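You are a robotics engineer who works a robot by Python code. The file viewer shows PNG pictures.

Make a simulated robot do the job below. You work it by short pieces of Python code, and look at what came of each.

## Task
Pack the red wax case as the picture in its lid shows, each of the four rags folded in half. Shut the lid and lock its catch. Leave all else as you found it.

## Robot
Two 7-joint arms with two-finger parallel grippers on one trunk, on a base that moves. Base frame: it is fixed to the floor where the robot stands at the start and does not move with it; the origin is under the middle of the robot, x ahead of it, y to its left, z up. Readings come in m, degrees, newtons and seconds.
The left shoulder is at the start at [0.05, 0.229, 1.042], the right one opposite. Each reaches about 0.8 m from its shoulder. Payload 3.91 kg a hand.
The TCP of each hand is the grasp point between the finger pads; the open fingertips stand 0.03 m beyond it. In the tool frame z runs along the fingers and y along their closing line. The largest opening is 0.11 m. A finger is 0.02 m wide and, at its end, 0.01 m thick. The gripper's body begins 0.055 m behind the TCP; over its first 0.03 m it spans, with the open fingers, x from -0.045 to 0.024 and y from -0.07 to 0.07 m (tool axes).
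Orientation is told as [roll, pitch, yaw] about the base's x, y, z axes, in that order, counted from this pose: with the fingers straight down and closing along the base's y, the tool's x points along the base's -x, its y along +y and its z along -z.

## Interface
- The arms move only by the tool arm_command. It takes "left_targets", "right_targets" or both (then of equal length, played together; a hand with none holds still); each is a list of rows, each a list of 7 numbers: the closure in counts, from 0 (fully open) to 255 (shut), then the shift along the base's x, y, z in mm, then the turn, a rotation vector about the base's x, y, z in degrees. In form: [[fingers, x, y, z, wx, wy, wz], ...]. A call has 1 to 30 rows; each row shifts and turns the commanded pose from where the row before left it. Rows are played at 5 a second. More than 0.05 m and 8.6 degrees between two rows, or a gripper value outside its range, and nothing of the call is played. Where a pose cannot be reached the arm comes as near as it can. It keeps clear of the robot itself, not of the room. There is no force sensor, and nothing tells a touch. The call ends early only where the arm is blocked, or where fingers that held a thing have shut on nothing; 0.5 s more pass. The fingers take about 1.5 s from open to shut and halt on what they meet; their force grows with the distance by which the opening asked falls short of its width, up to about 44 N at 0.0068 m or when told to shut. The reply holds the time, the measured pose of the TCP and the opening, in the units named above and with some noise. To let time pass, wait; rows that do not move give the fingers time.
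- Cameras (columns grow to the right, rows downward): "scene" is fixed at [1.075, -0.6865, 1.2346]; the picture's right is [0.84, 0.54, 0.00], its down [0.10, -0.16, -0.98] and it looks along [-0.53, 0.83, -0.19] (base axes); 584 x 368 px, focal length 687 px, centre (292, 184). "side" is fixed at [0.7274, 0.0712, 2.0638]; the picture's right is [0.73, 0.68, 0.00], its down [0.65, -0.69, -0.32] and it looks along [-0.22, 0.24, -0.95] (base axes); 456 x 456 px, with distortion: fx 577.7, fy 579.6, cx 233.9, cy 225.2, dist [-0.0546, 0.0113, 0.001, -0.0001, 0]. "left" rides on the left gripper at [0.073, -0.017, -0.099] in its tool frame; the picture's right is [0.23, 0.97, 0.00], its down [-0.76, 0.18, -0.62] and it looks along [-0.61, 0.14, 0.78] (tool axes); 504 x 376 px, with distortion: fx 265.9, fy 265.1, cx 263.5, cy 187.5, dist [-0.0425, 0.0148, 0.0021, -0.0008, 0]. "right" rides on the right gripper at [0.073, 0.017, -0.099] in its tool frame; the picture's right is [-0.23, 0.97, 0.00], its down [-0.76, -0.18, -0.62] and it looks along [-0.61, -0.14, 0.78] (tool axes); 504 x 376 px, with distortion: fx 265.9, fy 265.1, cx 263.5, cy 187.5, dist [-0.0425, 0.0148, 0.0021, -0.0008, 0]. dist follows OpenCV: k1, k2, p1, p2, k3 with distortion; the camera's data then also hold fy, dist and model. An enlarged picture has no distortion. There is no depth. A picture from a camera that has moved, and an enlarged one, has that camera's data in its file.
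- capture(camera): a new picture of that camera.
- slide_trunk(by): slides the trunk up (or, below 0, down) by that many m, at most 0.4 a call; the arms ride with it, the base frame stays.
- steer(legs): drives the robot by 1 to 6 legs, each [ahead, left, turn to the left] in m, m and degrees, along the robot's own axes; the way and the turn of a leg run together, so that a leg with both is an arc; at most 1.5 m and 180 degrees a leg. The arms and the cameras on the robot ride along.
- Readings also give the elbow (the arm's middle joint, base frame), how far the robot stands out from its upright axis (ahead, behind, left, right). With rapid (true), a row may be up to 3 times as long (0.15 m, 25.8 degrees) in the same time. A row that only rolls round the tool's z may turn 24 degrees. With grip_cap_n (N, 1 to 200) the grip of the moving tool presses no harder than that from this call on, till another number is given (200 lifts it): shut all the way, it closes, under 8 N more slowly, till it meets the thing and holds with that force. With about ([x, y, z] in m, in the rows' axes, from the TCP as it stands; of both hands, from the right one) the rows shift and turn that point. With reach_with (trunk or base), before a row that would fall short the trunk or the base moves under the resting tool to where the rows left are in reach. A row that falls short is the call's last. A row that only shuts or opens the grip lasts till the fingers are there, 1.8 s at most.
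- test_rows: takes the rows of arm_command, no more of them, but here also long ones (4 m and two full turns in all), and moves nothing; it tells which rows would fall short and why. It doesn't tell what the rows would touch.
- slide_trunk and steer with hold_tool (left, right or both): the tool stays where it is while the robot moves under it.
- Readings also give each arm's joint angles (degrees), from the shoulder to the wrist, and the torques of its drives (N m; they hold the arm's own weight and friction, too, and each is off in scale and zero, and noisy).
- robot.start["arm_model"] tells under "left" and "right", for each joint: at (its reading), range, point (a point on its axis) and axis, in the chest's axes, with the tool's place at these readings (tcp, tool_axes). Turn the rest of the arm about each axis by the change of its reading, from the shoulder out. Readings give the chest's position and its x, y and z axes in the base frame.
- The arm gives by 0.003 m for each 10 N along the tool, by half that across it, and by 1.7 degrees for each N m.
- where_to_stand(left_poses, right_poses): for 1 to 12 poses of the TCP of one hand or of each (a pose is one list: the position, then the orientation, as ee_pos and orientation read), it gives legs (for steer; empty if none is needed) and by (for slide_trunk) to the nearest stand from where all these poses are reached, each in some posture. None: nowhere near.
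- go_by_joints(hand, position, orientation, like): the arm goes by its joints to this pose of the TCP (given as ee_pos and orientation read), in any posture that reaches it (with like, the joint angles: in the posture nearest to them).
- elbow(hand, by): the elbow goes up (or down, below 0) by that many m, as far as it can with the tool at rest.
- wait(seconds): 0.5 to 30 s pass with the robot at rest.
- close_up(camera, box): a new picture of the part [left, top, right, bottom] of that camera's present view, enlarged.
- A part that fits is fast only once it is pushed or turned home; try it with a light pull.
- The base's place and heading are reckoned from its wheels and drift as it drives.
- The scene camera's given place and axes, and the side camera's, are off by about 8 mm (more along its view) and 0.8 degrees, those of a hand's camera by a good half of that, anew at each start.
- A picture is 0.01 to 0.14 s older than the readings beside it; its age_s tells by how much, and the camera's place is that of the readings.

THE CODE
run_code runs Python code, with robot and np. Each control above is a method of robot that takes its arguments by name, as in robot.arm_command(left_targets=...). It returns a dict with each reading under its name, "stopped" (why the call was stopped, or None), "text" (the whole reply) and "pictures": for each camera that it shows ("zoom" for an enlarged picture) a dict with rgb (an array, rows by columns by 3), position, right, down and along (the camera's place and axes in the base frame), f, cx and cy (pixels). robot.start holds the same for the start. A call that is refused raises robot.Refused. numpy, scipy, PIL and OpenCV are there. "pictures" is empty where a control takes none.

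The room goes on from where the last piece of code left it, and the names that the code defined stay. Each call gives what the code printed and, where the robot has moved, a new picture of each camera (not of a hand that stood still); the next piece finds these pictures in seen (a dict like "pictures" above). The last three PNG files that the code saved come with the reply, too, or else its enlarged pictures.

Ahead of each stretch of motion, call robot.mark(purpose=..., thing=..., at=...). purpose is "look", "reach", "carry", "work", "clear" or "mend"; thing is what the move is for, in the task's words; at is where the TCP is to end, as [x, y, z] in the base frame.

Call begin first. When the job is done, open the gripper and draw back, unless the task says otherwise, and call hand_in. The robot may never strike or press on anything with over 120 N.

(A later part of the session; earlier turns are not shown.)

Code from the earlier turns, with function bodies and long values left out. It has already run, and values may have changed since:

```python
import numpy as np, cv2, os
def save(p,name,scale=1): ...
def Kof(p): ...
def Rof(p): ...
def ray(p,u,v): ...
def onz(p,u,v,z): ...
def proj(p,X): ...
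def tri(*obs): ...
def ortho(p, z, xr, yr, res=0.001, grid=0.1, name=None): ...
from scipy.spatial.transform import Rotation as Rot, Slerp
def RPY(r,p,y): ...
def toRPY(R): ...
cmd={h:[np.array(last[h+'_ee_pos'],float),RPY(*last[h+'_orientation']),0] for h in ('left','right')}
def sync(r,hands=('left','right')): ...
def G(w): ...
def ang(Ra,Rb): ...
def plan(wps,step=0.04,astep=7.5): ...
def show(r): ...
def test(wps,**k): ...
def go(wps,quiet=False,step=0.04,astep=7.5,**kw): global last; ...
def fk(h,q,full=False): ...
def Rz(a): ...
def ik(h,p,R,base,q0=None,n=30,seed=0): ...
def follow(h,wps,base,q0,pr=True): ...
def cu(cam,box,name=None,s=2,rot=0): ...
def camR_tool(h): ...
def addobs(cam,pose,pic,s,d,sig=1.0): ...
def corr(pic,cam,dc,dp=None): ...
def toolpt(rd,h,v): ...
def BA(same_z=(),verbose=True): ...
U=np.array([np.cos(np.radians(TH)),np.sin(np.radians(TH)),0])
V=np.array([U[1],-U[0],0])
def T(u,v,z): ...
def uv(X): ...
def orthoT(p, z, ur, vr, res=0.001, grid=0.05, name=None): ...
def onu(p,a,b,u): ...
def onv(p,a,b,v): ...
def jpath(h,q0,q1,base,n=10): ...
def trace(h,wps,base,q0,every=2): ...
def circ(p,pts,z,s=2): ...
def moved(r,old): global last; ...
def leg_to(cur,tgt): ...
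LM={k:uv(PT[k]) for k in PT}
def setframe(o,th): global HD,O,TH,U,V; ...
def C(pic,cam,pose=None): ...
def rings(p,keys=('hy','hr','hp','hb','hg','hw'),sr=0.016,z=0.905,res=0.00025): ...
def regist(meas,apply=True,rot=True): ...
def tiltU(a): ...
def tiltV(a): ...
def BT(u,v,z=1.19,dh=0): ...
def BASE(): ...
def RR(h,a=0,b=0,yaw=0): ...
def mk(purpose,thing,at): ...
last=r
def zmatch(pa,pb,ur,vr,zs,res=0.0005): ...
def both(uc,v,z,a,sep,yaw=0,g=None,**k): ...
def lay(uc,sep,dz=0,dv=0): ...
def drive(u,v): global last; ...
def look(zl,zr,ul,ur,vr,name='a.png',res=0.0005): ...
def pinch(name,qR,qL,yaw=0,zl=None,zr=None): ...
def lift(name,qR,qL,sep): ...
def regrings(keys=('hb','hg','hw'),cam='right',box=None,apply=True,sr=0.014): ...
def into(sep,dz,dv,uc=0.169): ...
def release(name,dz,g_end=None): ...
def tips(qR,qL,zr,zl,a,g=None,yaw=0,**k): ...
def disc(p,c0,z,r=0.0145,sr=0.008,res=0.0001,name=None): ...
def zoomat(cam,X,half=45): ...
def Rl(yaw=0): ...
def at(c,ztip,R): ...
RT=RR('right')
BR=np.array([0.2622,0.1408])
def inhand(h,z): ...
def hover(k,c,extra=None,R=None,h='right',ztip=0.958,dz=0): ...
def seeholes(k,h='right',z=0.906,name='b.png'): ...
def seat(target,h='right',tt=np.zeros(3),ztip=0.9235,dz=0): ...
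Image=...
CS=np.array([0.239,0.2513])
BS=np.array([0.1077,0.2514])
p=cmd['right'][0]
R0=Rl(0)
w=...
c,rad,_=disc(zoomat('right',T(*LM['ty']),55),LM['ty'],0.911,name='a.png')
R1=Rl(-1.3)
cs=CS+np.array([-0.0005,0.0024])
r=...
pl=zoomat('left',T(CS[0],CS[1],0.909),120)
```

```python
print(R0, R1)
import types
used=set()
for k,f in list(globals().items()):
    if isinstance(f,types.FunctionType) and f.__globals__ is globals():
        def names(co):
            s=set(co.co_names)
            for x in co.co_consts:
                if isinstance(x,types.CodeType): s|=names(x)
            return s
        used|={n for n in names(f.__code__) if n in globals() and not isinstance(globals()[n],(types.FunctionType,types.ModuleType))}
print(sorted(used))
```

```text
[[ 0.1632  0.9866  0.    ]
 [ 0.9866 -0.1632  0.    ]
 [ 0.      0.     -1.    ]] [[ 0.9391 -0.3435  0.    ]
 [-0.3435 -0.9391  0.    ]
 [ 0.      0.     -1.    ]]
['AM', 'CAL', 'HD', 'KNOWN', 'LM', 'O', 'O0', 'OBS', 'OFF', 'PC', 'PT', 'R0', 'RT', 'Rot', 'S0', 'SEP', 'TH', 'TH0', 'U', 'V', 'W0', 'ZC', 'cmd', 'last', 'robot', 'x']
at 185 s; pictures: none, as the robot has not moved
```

```python
R0=np.diag([-1.,1,-1])
def RPY(r,p,y): return Rot.from_euler('xyz',[r,p,y],degrees=True).as_matrix()@np.diag([-1.,1,-1])
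def toRPY(R): return Rot.from_matrix(R@np.diag([-1.,1,-1])).as_euler('xyz',degrees=True)
R1=Rl(-1.3); print(toRPY(R1),toRPY(cmd['left'][1]),toRPY(RT))
assert abs(toRPY(R1)[2]+100.7)<0.3
mk('mend','cork',at(cs,0.966,R1))
r=go([dict(left=(at(cs,0.966,R1),None,None),right=(None,None,255),step=0.015)],grip_cap_n=15)
r=go([dict(left=(None,R1,None),astep=17)])
pl=C(cu('left',[0,20,440,280]),'left')
orthoT(pl,0.909,(0.10,0.33),(0.21,0.35),res=0.0002,grid=0.01,name='c.png')
cu('scene',[380,200,540,330],'b.png',1.5)
tt=inhand('right',0.911)
```

```text
[   0.        0.     -100.6955] [  0.       0.     159.9089] [  0.       0.     170.6045]
t 187.2 stopped: None
left [0.7506, 0.2218, 0.9969] [0.1, 0.0, 159.9] w 0.0715 err mm [ 0.4 -1.3  0.9] q [84.1, 10.1, -81.3, 66.7, 81.6, -94.6, -44.9] elbow [1.0141, 0.3661, 1.165]
right [0.6637, 0.4301, 0.9253] [0.1, 0.0, 170.6] w 0.0307 err mm [1.7 0.1 0.3] q [101.1, 29.4, -117.8, 120.1, -92.7, 65.9, -1.0] elbow [0.3982, 0.4989, 1.2389]
base [0.8143, 0.7592, -99.3] chest [0.8118, 0.7614, 1.194] out [0.6, 0.3, 0.33, 0.43]
t 188.9 stopped: None
left [0.7507, 0.2218, 0.9967] [0.0, -0.3, -100.7] w 0.0715 err mm [ 0.5 -1.3  0.7] q [81.6, 9.7, -77.0, 66.8, 77.5, -97.1, 54.1] elbow [1.0119, 0.3671, 1.1529]
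right [0.6635, 0.4304, 0.9253] [0.1, 0.0, 170.6] w 0.0307 err mm [1.5 0.4 0.3] q [101.2, 29.4, -117.9, 120.1, -92.7, 65.9, -1.0] elbow [0.3981, 0.5001, 1.239]
base [0.8143, 0.7592, -99.3] chest [0.8118, 0.7615, 1.194] out [0.59, 0.3, 0.33, 0.43]
tin top in tool [-0.003  -0.0002  0.0143] r 0.0147
at 189 s; pictures: scene, right, left, side, c.png, b.png, a.png
```

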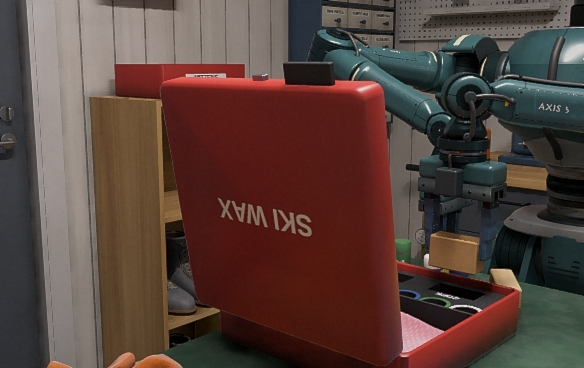

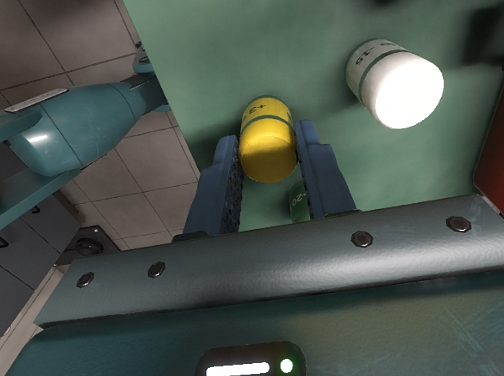

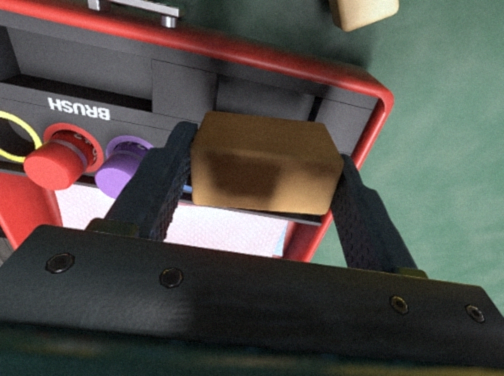

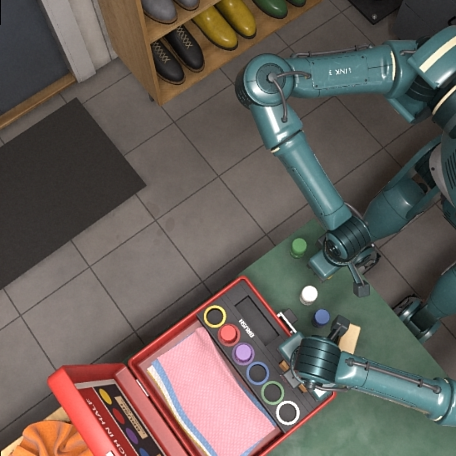

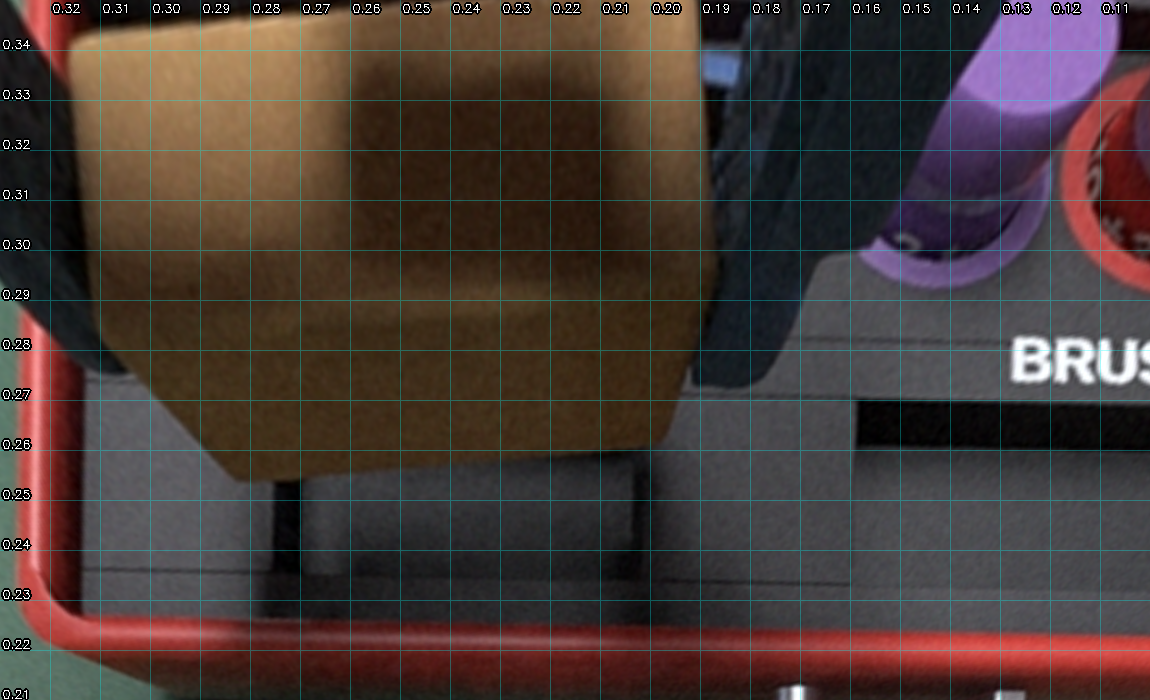

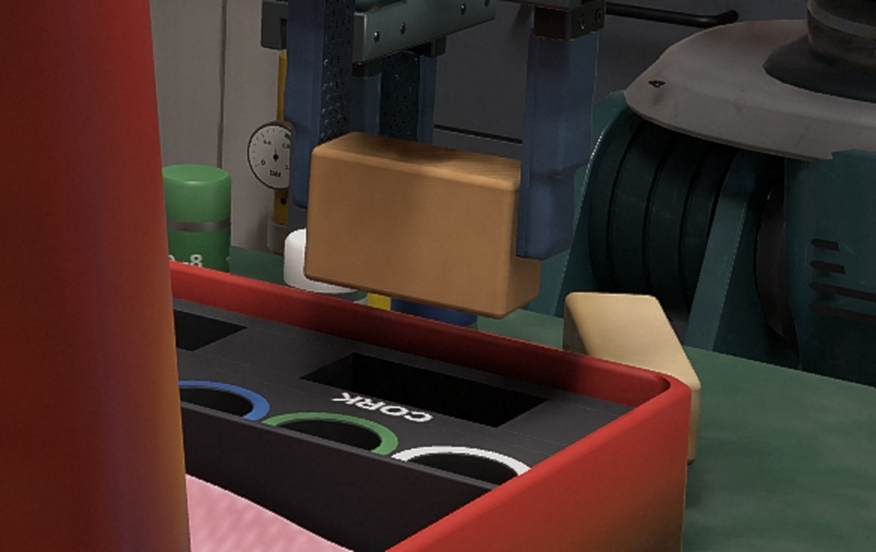

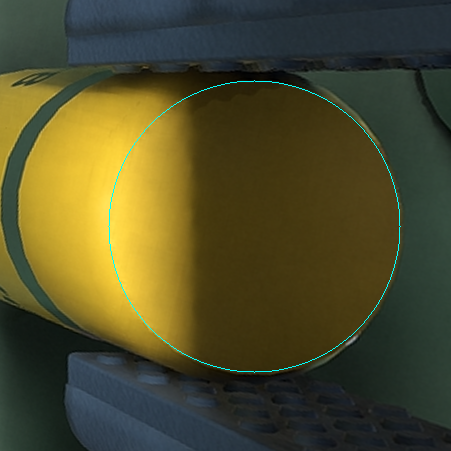

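```python
pz=C(cu('left',[170,85,370,235]),'left'); print(pz['rgb'].shape)
ps=C(cu('scene',[410,215,510,305]),'scene'); print(ps['rgb'].shape)
def boxedges(c,R,d):
    s=np.array([[i,j,k] for i in(-1,1) for j in(-1,1) for k in(-1,1)])
    P=c+(s*np.array(d)/2)@R.T
    E=[(a,b) for a in range(8) for b in range(a) if (s[a]!=s[b]).sum()==1]
    return P,E
def drawbox(p,c,R,d,name,s=1.6,gam=0.7):
    im=cv2.resize((255*(p['rgb']/255.)**gam).astype(np.uint8),None,fx=s,fy=s,interpolation=cv2.INTER_CUBIC)
    P,E=boxedges(c,R,d); q=(proj(p,P)+0.5)*s-0.5
    for a,b in E: cv2.line(im,tuple(q[a].round().astype(int)),tuple(q[b].round().astype(int)),(0,255,255),1)
    Image.fromarray(im).save(name)
TB=np.array([U,V,[0,0,1.]]).T; print(np.linalg.det(TB))
tp=np.array(last['left_ee_pos']); print(uv(tp))
drawbox(pz,tp+np.array([0,0,-0.03+0.0145-0.0215]),TB,(0.070,0.033,0.043),'a.png')
drawbox(ps,tp+np.array([0,0,-0.03+0.0145-0.0215]),TB,(0.070,0.033,0.043),'b.png')
```

```text
(376, 504, 3)
(368, 584, 3)
-0.9999999999999999
[0.2392 0.2549 0.9967]
at 189 s; pictures: a.png, b.png
```

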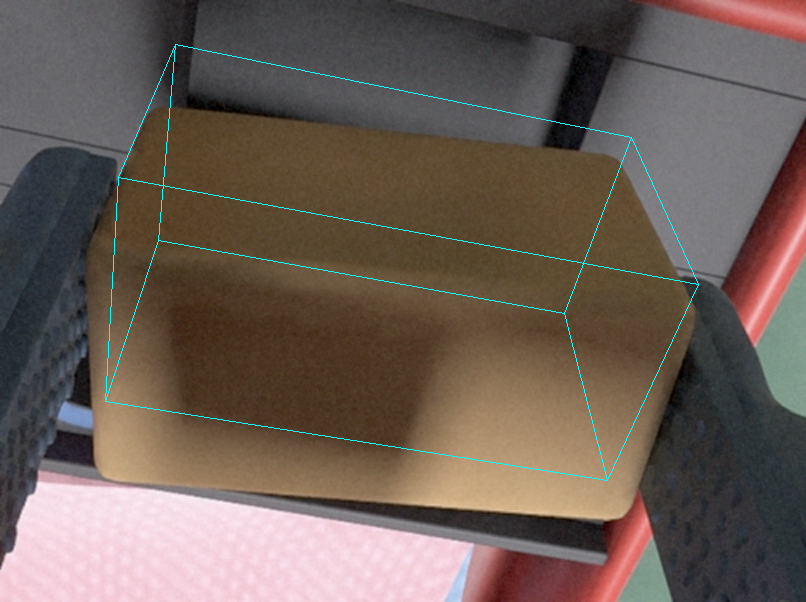

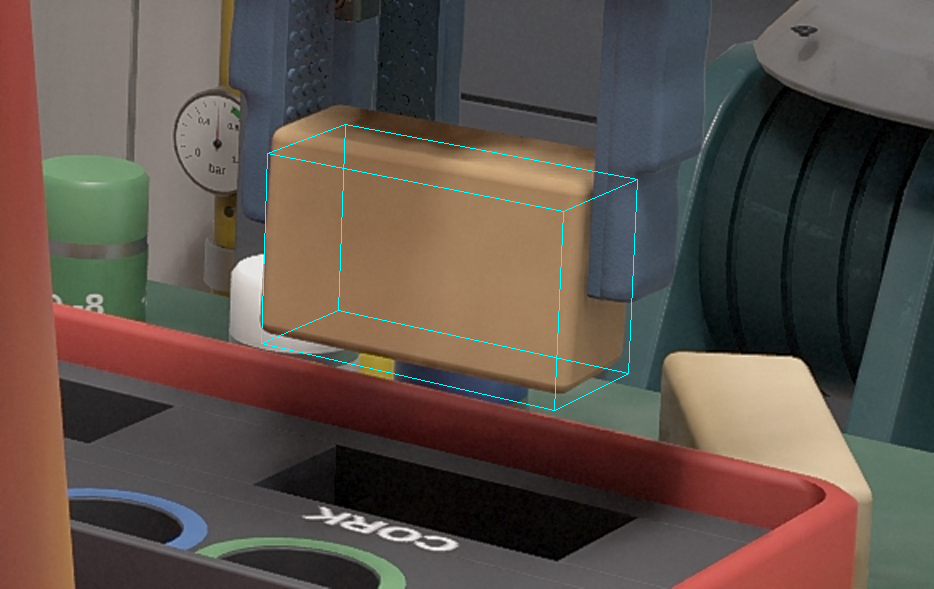

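```python
from scipy.optimize import least_squares,minimize_scalar
def raydir(p,px):
    d=np.array([(px[0]-p['cx'])/p['f'],(px[1]-p['cy'])/p.get('fy',p['f']),1.])@Rof(p); return d/np.linalg.norm(d)
def boxdist(p,px,c,R,d,r):
    o=np.array(p['position']); dd=raydir(p,px); t0=(c-o)@dd; ts=t0+np.linspace(-0.07,0.07,1401)
    q=np.abs(((o+ts[:,None]*dd)-c)@R)-(np.array(d)/2-r)
    s=np.linalg.norm(np.maximum(q,0),axis=1)+np.minimum(q.max(1),0)-r
    return s.min()
A_=np.array([(175,107),(380,129),(595,153),(138,130),(100,222),(88,280),(95,450),(125,481),(360,500),(600,520),(640,488),(688,340),(684,295),(628,175)])/1.6
B_=np.array([(271,150),(263,318),(280,335),(545,389),(580,385),(615,368),(360,107),(580,146),(285,125),(325,107)])/1.6
def resf(x,d=(0.070,0.033,0.043)):
    c=T(*x[:3]); R=Rot.from_rotvec(TB@x[3:6],degrees=True).as_matrix()@TB
    ra=[boxdist(pz,a,c,R,d,0.003)*1000 for a in A_]
    rb=[boxdist(ps,b,c+x[6]*np.array(ps['right'])+x[7]*np.array(ps['down']),R,d,0.003)*1000 for b in B_]
    return np.r_[ra,rb,x[6:8]*100,x[3:5]*0.02]
s_=least_squares(resf,[0.239,0.257,0.963,0,0,0,0,0],diff_step=None,x_scale=[.001,.001,.001,1,1,1,.001,.001],jac='3-point')
print(s_.x.round(4),resf(s_.x).round(2))
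xx=s_.x; Rc=Rot.from_rotvec(TB@xx[3:6],degrees=True).as_matrix()@TB
drawbox(pz,T(*xx[:3]),Rc,(0.070,0.033,0.043),'a.png')
print('cork long axis',np.degrees(np.arctan2(Rc[:,0]@V,Rc[:,0]@U)),'tilt',Rc[:,2]@U,Rc[:,2]@V)
```

```text
[ 0.2384  0.2565  0.971   3.3473 -1.8696  4.587   0.0013  0.0071] [ 0.35  0.31  0.14 -0.53  0.52 -0.14  0.28 -0.28  0.05  0.48  0.74 -0.74
  0.38 -0.51 -0.01  0.59  1.5   0.15  0.98  2.57  0.55  1.3   2.02  1.03
  0.13  0.71  0.07 -0.04]
cork long axis -4.640404588127075 tilt 0.034908286734862404 0.05700991014197649
at 189 s; pictures: a.png
```

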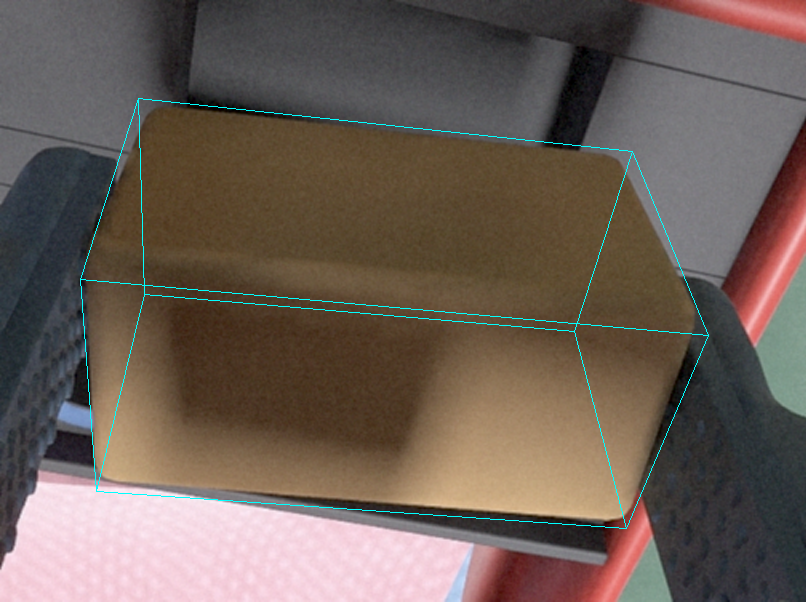

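```python
def resg(x): return np.r_[resf(x[:8],x[8:11]),(x[8]-0.0712)*2000,(x[9]-0.033)*600,(x[10]-0.044)*300]
s_=least_squares(resg,np.r_[xx,0.071,0.033,0.044],x_scale=[.001,.001,.001,1,1,1,.001,.001,.001,.001,.001],jac='3-point')
print(s_.x.round(4),resg(s_.x).round(2))
xx2=s_.x; Rc=Rot.from_rotvec(TB@xx2[3:6],degrees=True).as_matrix()@TB
drawbox(pz,T(*xx2[:3]),Rc,xx2[8:11],'a.png')
drawbox(ps,T(*xx2[:3])+xx2[6]*np.array(ps['right'])+xx2[7]*np.array(ps['down']),Rc,xx2[8:11],'b.png')
print('cork long axis',np.degrees(np.arctan2(Rc[:,0]@V,Rc[:,0]@U)),'tilt',np.degrees([Rc[:,2]@U,Rc[:,2]@V]))
print('bottom centre',uv(T(*xx2[:3])-Rc[:,2]*xx2[10]/2))
```

```text
[ 0.2387  0.2578  0.968  -1.0713 -0.7513  4.7727  0.0023  0.0037  0.0712
  0.0337  0.0462] [ 0.13  0.22  0.18  0.1   0.12 -0.34 -0.12  0.12  0.15  0.28  0.3  -0.38
 -0.19 -0.07  0.09 -0.2   0.04 -0.32 -0.17  0.5  -0.23 -0.3   0.16  0.39
  0.23  0.37 -0.02 -0.02 -0.03  0.45  0.65]
cork long axis -4.765749104908415 tilt [ 0.7057 -1.1012]
bottom centre [0.2384 0.2583 0.9449]
at 189 s; pictures: a.png, b.png
```

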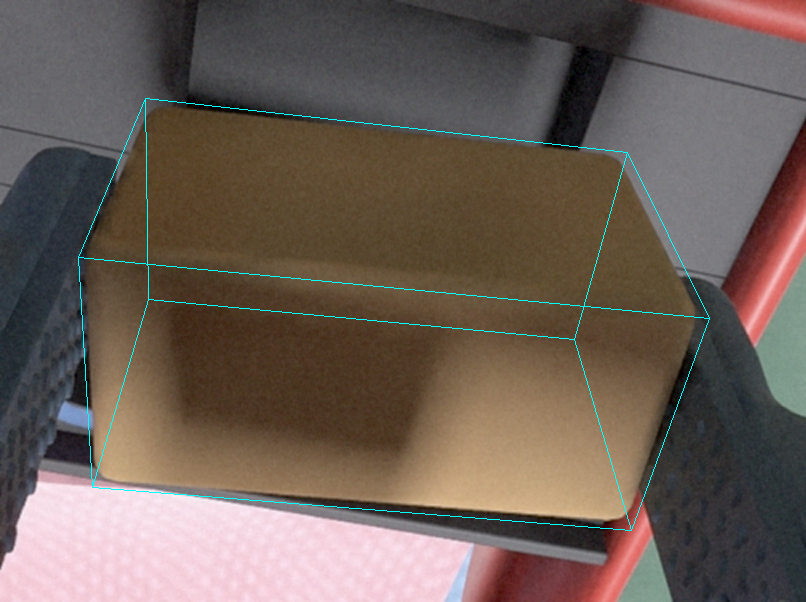

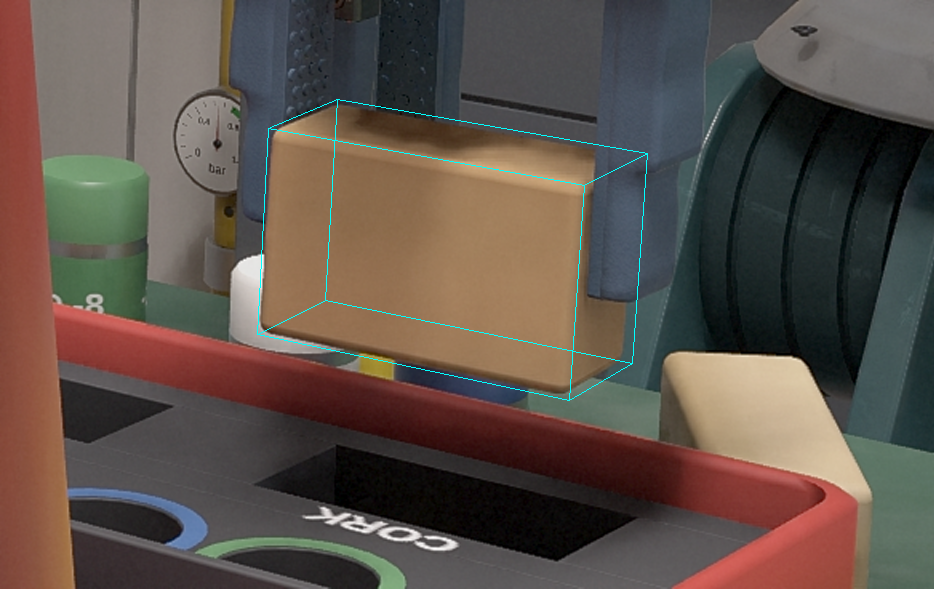

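```python
R1=Rl(-7.2); cs2=cs+np.array([0.0003,-0.0048]); cy=c.copy(); tty=tt.copy()
mk('carry','cork to its slot (left), yellow tin (right)',at(cs2,0.9365,R1))
r=go([dict(left=(at(cs2,0.948,R1),R1,None),right=(at(cy,0.945,RT),RT,None),step=0.025),
      dict(left=(at(cs2,0.9365,R1),R1,None),right=(at((0.095,0.085),0.975,RT),RT,None),step=0.025)])
pl=C(cu('left',[90,50,410,270]),'left')
orthoT(pl,0.909,(0.16,0.32),(0.215,0.29),res=0.00015,grid=0.01,name='c.png')
cu('scene',[410,230,510,320],'b.png',1.5)
```

```text
t 190.1 stopped: None
left [0.7519, 0.2264, 0.9675] [0.1, -0.2, -106.2] w 0.0715 err mm [ 0.7 -1.4  1. ] q [79.7, 10.4, -79.9, 67.9, 77.3, -93.6, 49.3] elbow [1.017, 0.3689, 1.142]
right [0.6379, 0.4137, 1.0053] [-0.1, -0.1, 170.5] w 0.0307 err mm [1.8 0.7 0.3] q [109.3, 36.0, -111.2, 119.7, -80.8, 74.3, -10.3] elbow [0.372, 0.53, 1.274]
base [0.8143, 0.7592, -99.3] chest [0.8117, 0.7614, 1.194] out [0.58, 0.3, 0.34, 0.46]
at 190 s; pictures: scene, right, left, side, c.png, b.png
```

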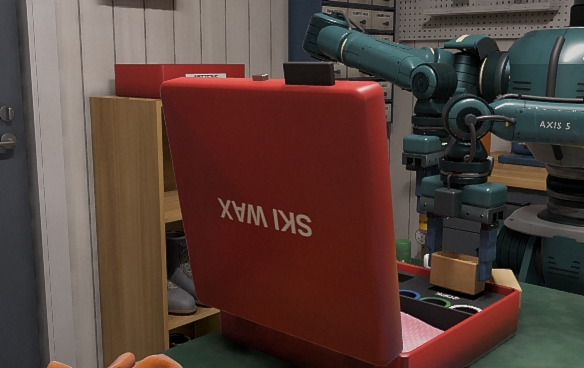

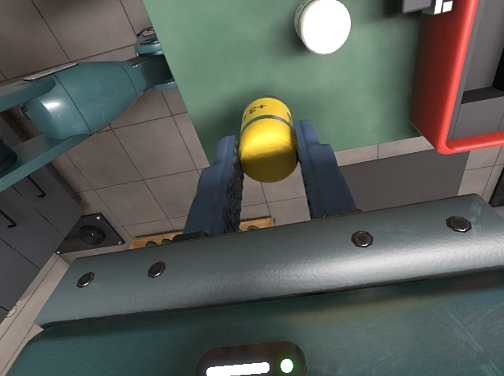

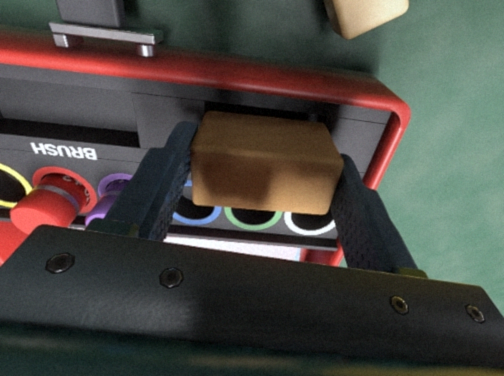

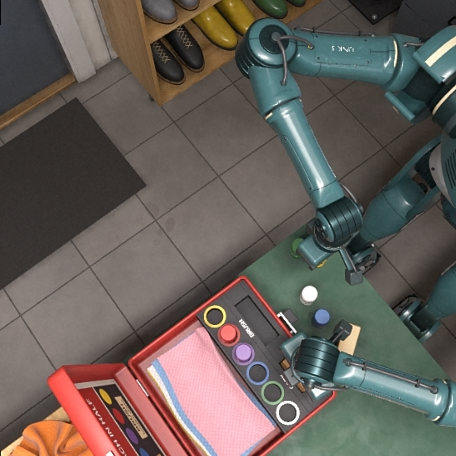

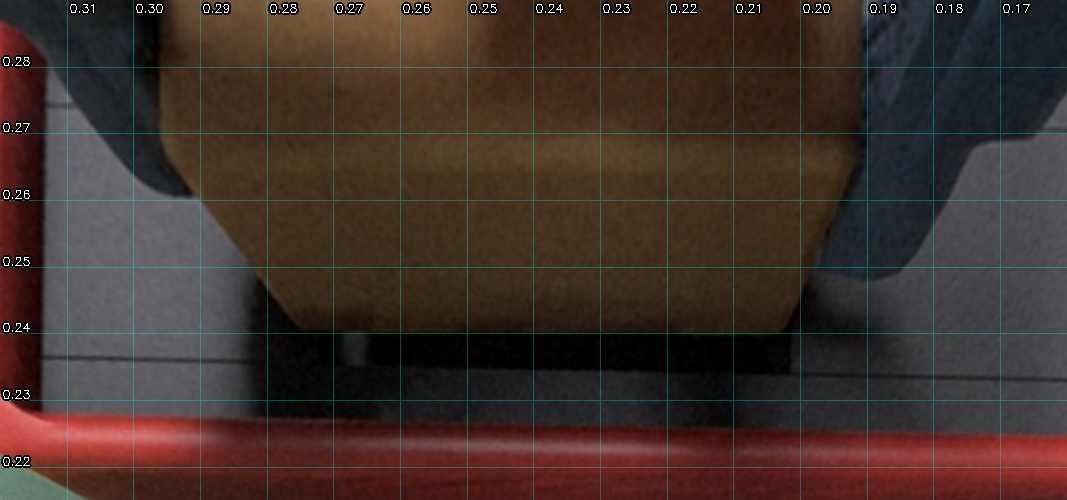

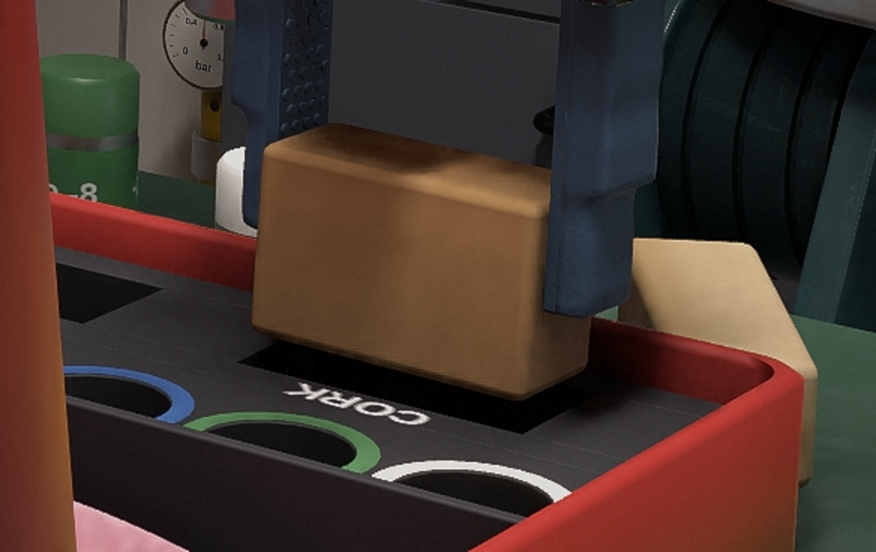

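```python
R1=Rl(-7.7); cs3=cs2+np.array([-0.0002,-0.0003])
mk('carry','cork into its slot',at(cs3,0.9115,R1))
r=go([dict(left=(at(cs3,0.9115,R1),R1,None),step=0.007)])
print(r['left_joint torques'])
cu('scene',[410,230,510,320],'b.png',1.5)
```

```text
t 191.3 stopped: None
left [0.7517, 0.2268, 0.942] [0.0, -0.1, -106.8] w 0.0715 err mm [ 0.6 -1.3  0.5] q [77.3, 10.2, -80.7, 67.1, 75.7, -91.4, 48.3] elbow [1.0159, 0.3708, 1.129]
right [0.638, 0.4139, 1.005] [-0.1, -0.1, 170.5] w 0.0307 err mm [1.9 0.9 0. ] q [109.3, 36.0, -111.2, 119.8, -80.8, 74.3, -10.3] elbow [0.372, 0.53, 1.274]
base [0.8143, 0.7592, -99.3] chest [0.8117, 0.7614, 1.194] out [0.58, 0.3, 0.34, 0.46]
[15.23, -0.75, 5.34, 1.39, 0.03, -0.01, -0.01]
at 191 s; pictures: scene, left, side, b.png
```

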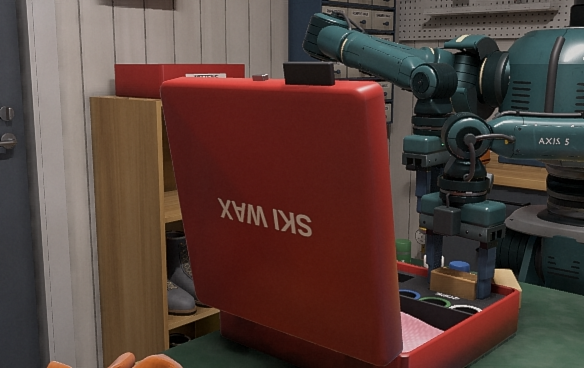

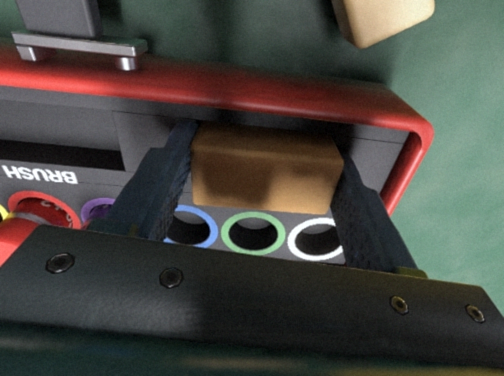

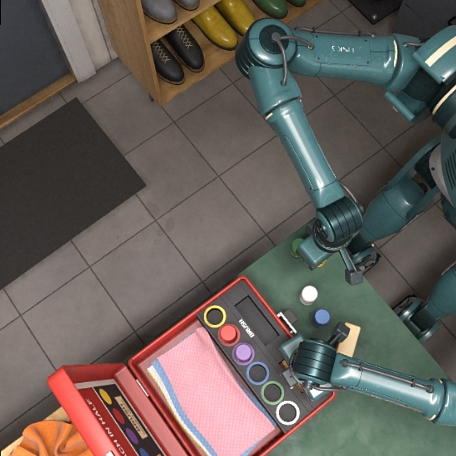

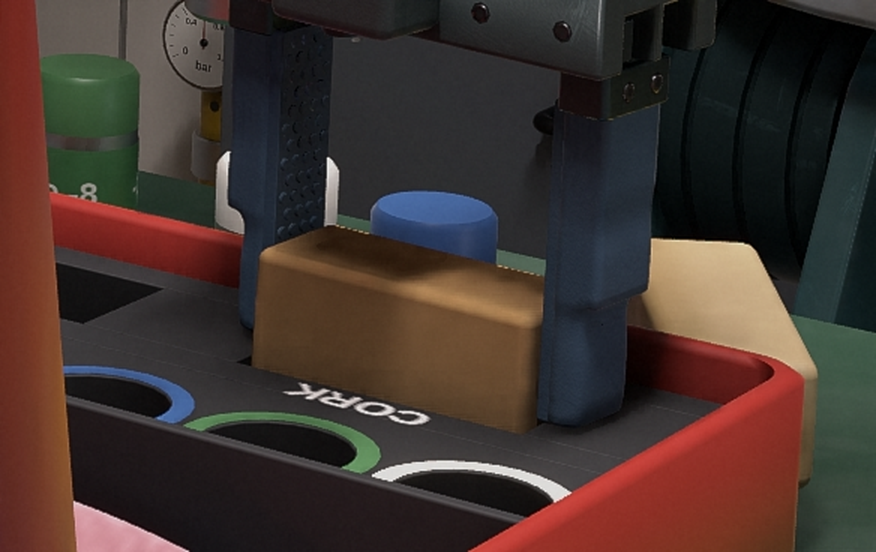

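```python
RB=Rl(-56.8); print(BR)
mk('clear','cork',at(cs3,0.96,R1))
go([dict(left=(None,None,G(0.088)))],quiet=True)
go([dict(left=(at(cs3,0.955,R1),R1,G(0.095)),step=0.025)],quiet=True)
mk('carry','yellow tin to its hole (right), reach for the brush (left)',at(LM['hy'],0.958,RT))
hyc=LM['hy'][:2]+np.array([0.001,-0.002])
w=[dict(left=(at((0.252,0.20),0.962,Rl(-30)),Rl(-30),0),right=(at((0.068,0.18),0.98,RT),RT,None)),
   dict(left=(at(BR,0.945,RB),RB,0),right=(at((0.053,0.29),0.976,RT),RT,None)),
   dict(left=(at(BR,0.93,RB),RB,0),right=(at(hyc,0.958,RT),RT,None),step=0.02)]
r=go(w)
rr=seeholes('hy')
pl=C(cu('left',[100,40,430,286]),'left')
orthoT(pl,0.906,(0.20,0.33),(0.075,0.205),res=0.00015,grid=0.01,name='c.png'); print(uv(last['left_ee_pos']),uv(pl['position']))
```

```text
[0.2622 0.1408]
t 195.1 stopped: None
left [0.7925, 0.3298, 0.9604] [0.0, -0.1, -155.9] w 0.1095 err mm [ 0.5 -0.8  0.4] q [76.7, 23.8, -81.9, 100.5, 78.4, -94.6, 18.8] elbow [1.0891, 0.377, 1.1298]
right [0.5562, 0.1963, 0.9884] [-0.2, 0.1, 170.4] w 0.0307 err mm [1.3 0.7 0.4] q [97.0, 19.8, -108.4, 57.5, -75.5, 80.4, -54.4] elbow [0.443, 0.4713, 1.224]
base [0.8143, 0.7592, -99.3] chest [0.8116, 0.7615, 1.1942] out [0.66, 0.3, 0.4, 0.39]
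{'hy': (array([ 0., -3.]), 0.55), 'hr': (array([-0.8, -2.5]), 0.22)}
tcp [0.0515 0.3118 0.9884] [-0.2, 0.1, 170.4]
[0.2629 0.1415 0.9604] [0.3133 0.0851 1.0552]
at 195 s; pictures: scene, right, left, side, b.png, c.png
```

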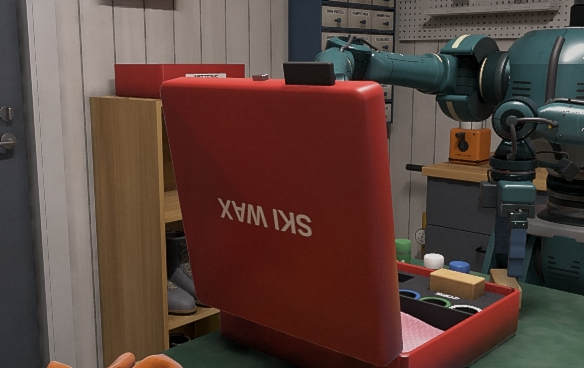

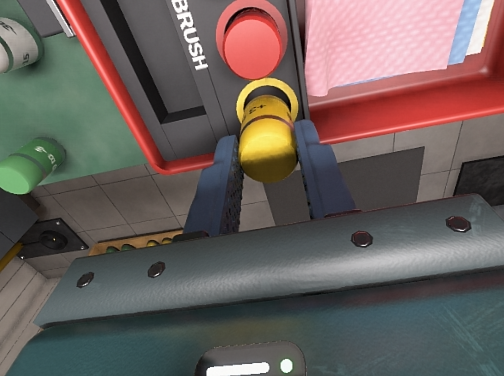

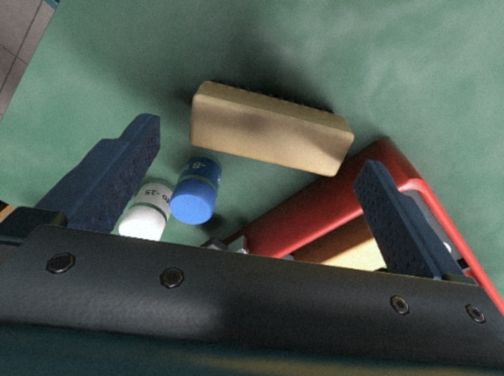

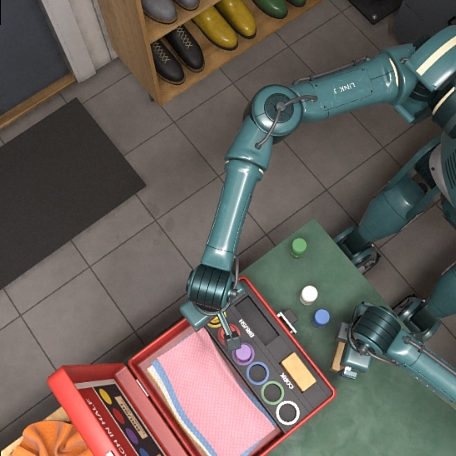

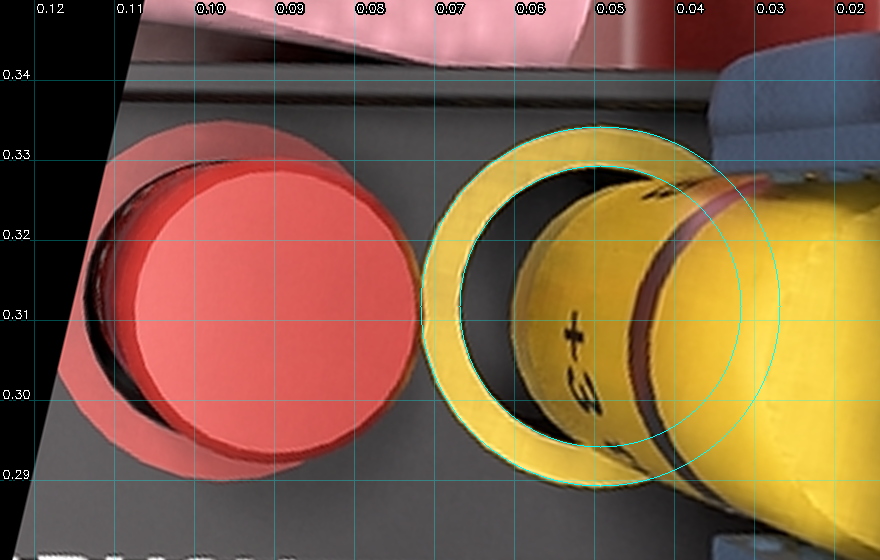

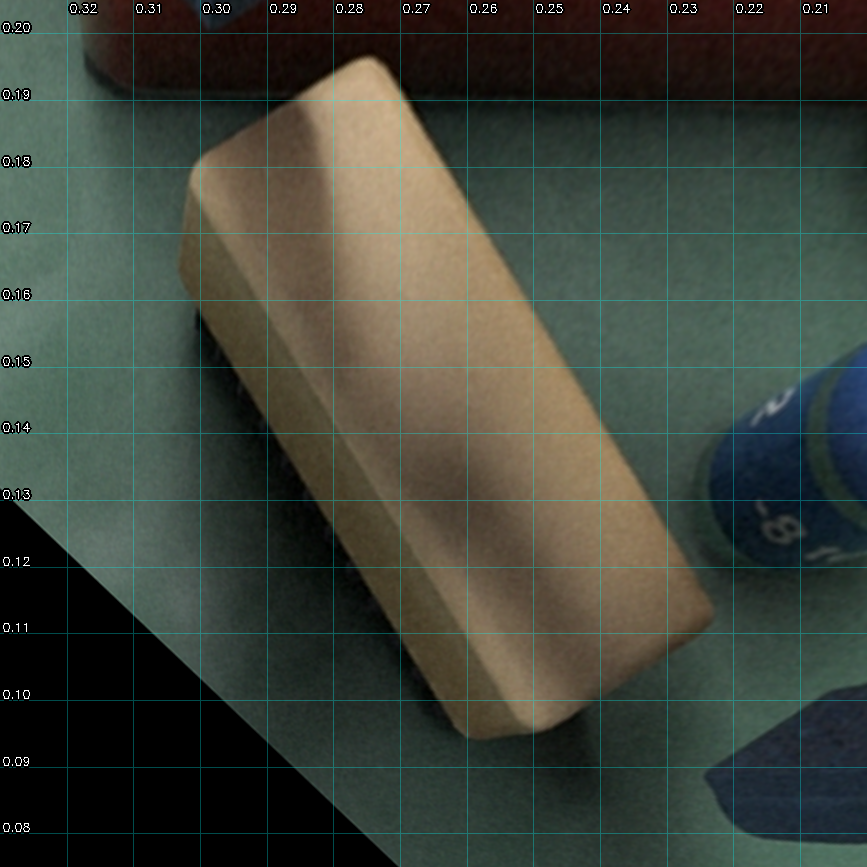

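```python
def seatwp(target,h='right',tt=np.zeros(3),ztip=0.9235):
    R=cmd[h][1]; axis=np.array(last[h+'_ee_pos'])+RPY(*last[h+'_orientation'])@tt
    d=T(target[0],target[1],0)-axis; d[2]=0; print('shift mm',np.round([d@U*1000,d@V*1000],1))
    p=cmd[h][0]+d; z0=ztip-0.03*R[2,2]
    return [{h:([p[0],p[1],p[2]-0.008],R,None),'step':0.008},{h:([p[0],p[1],z0],R,None),'step':0.008}]
RB=Rl(-58.9); bc=np.array([0.2615,0.1454])
w=seatwp(rr['hy'][0],tt=np.array([-0.0022,0,0.0143]))
w[0]['left']=(at(bc,0.921,RB),RB,0); w[0]['step']=0.012; w[1]['left']=(at(bc,0.8915,RB),RB,0)
mk('carry','yellow tin into its hole (right), reach for the brush (left)',w[1]['right'][0])
r=go(w); print(r['right_joint torques'],r['left_joint torques'])
```

```text
shift mm [-0.  -0.1]
t 196.4 stopped: None
left [0.7912, 0.3247, 0.9216] [0.0, 0.0, -158.1] w 0.1095 err mm [ 0.7 -1.5  0.1] q [73.2, 23.2, -84.3, 97.7, 74.6, -91.0, 14.8] elbow [1.0858, 0.3809, 1.1121]
right [0.5565, 0.1966, 0.9536] [-0.2, 0.0, 170.5] w 0.0307 err mm [1.7 0.9 0.1] q [94.4, 19.1, -111.0, 56.8, -75.4, 76.3, -54.7] elbow [0.446, 0.468, 1.21]
base [0.8143, 0.7592, -99.3] chest [0.8116, 0.7614, 1.1945] out [0.66, 0.3, 0.39, 0.38]
[16.1, 0.64, 3.11, -2.05, 0.05, -0.13, 0.05] [12.93, -0.35, 5.65, 1.57, 0.05, -0.02, 0.01]
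at 196 s; pictures: scene, right, left, side
```

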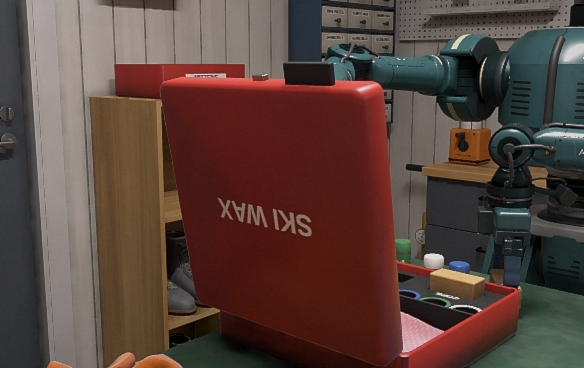

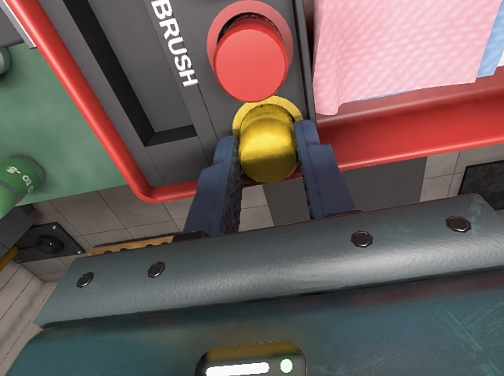

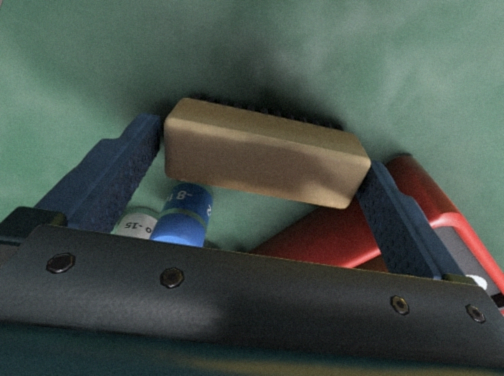

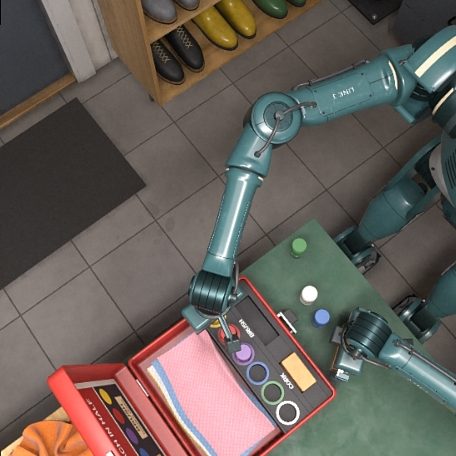

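```python
RG=RR('right',0,12); print(toRPY(RG),RG[:,2]@U)
mk('reach','brush',cmd['left'][0])
r=go([dict(left=(None,None,255),right=(None,None,G(0.046)))],grip_cap_n=18)
assert 0.09<r['left_gripper_width']<0.104
R1=Rl(-1.0); bs=BS+np.array([-0.0008,-0.0008])
mk('carry','brush to its slot (left), reach for the green tin (right)',at(bs,0.947,R1))
p=cmd['right'][0]
w=[dict(right=([p[0],p[1],0.988],RT,None),left=(at(bc,0.93,RB),RB,None),step=0.025),
   dict(right=(at((0.043,0.19),0.966,RR('right',0,6)),RR('right',0,6),None),left=(at((0.25,0.15),0.968,Rl(-45)),Rl(-45),None)),
   dict(right=(at(LM['tg'],0.95,RG),RG,None),left=(at((0.205,0.19),0.97,Rl(-22)),Rl(-22),None)),
   dict(right=(at(LM['tg'],0.94,RG),RG,None),left=(at(bs,0.964,R1),R1,None)),
   dict(left=(at(bs,0.947,R1),R1,None),step=0.012)]
test(w)
```

```text
[ -0.      12.     170.6045] 0.20791169081775926
t 197.6 stopped: None
left [0.7909, 0.325, 0.9227] [0.0, 0.0, -158.1] w 0.0995 err mm [ 0.4 -1.2  1.2] q [73.3, 23.2, -84.3, 97.7, 74.7, -91.0, 14.8] elbow [1.0858, 0.3809, 1.1121]
right [0.5564, 0.1967, 0.9536] [-0.2, 0.0, 170.5] w 0.0457 err mm [1.6 1.  0.1] q [94.4, 19.1, -110.9, 56.8, -75.4, 76.3, -54.7] elbow [0.446, 0.468, 1.21]
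base [0.8143, 0.7592, -99.3] chest [0.8116, 0.7615, 1.1945] out [0.66, 0.3, 0.39, 0.38]
{'left': 15, 'right': 15} every row is in reach
at 198 s; pictures: scene, right, left, side
```

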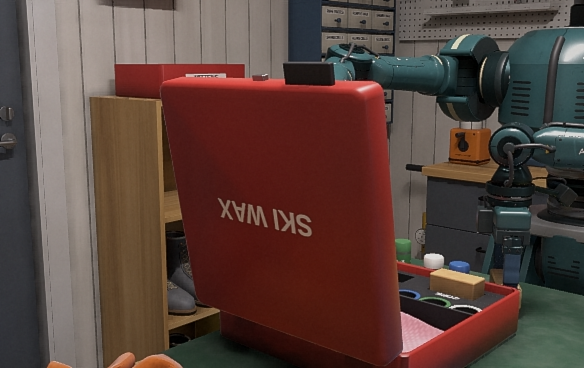

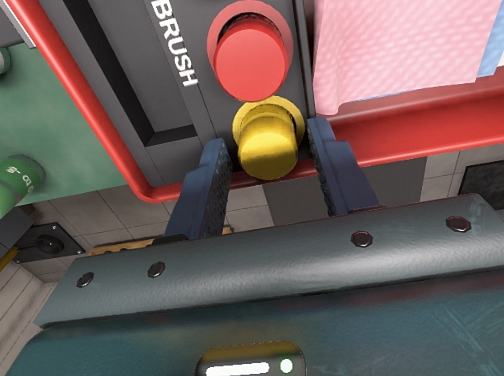

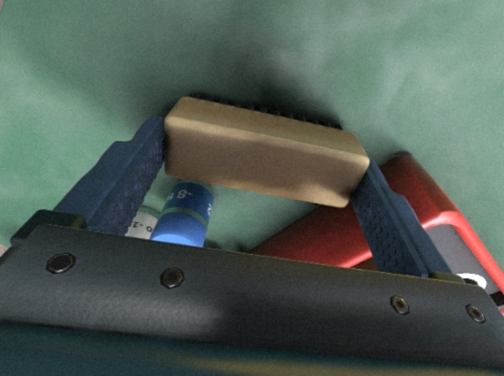

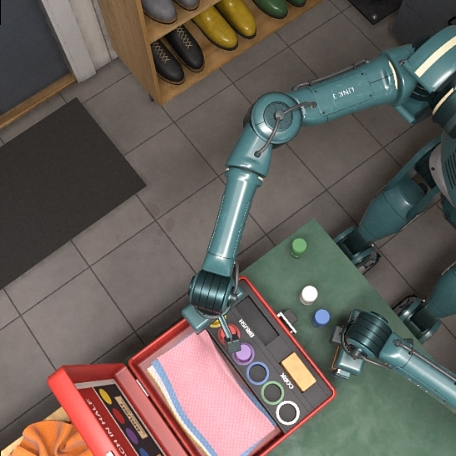

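```python
r=go(w)
c,rad,_=disc(zoomat('right',T(*LM['tg']),55),LM['tg'],0.911,name='a.png'); print(c,rad,LM['tg'])
pl=C(cu('left',[110,40,430,280]),'left')
orthoT(pl,0.909,(0.015,0.20),(0.21,0.345),res=0.00017,grid=0.01,name='c.png'); print(uv(last['left_ee_pos']),uv(pl['position']))
save(pl['rgb'],'b.png',1.6)
```

```text
t 201.0 stopped: None
left [0.6219, 0.2464, 0.9778] [-0.1, 0.0, -100.2] w 0.0995 err mm [ 1.1 -1.2  0.8] q [82.8, -16.5, -78.5, 36.8, 75.1, -92.3, 51.4] elbow [0.877, 0.4061, 1.16]
right [0.5754, 0.428, 0.9701] [0.0, 12.1, 170.7] w 0.0457 err mm [1.2 1.  0.8] q [104.1, 56.5, -114.0, 124.5, -85.1, 64.5, -25.4] elbow [0.3029, 0.6091, 1.231]
base [0.8143, 0.7593, -99.3] chest [0.8114, 0.7611, 1.1932] out [0.59, 0.3, 0.3, 0.54]
[0.0412 0.082 ] 0.0146 [0.0378 0.0812 0.909 ]
[0.1082 0.2517 0.9778] [0.0904 0.1775 1.0727]
at 201 s; pictures: scene, right, left, side, a.png, c.png, b.png
```

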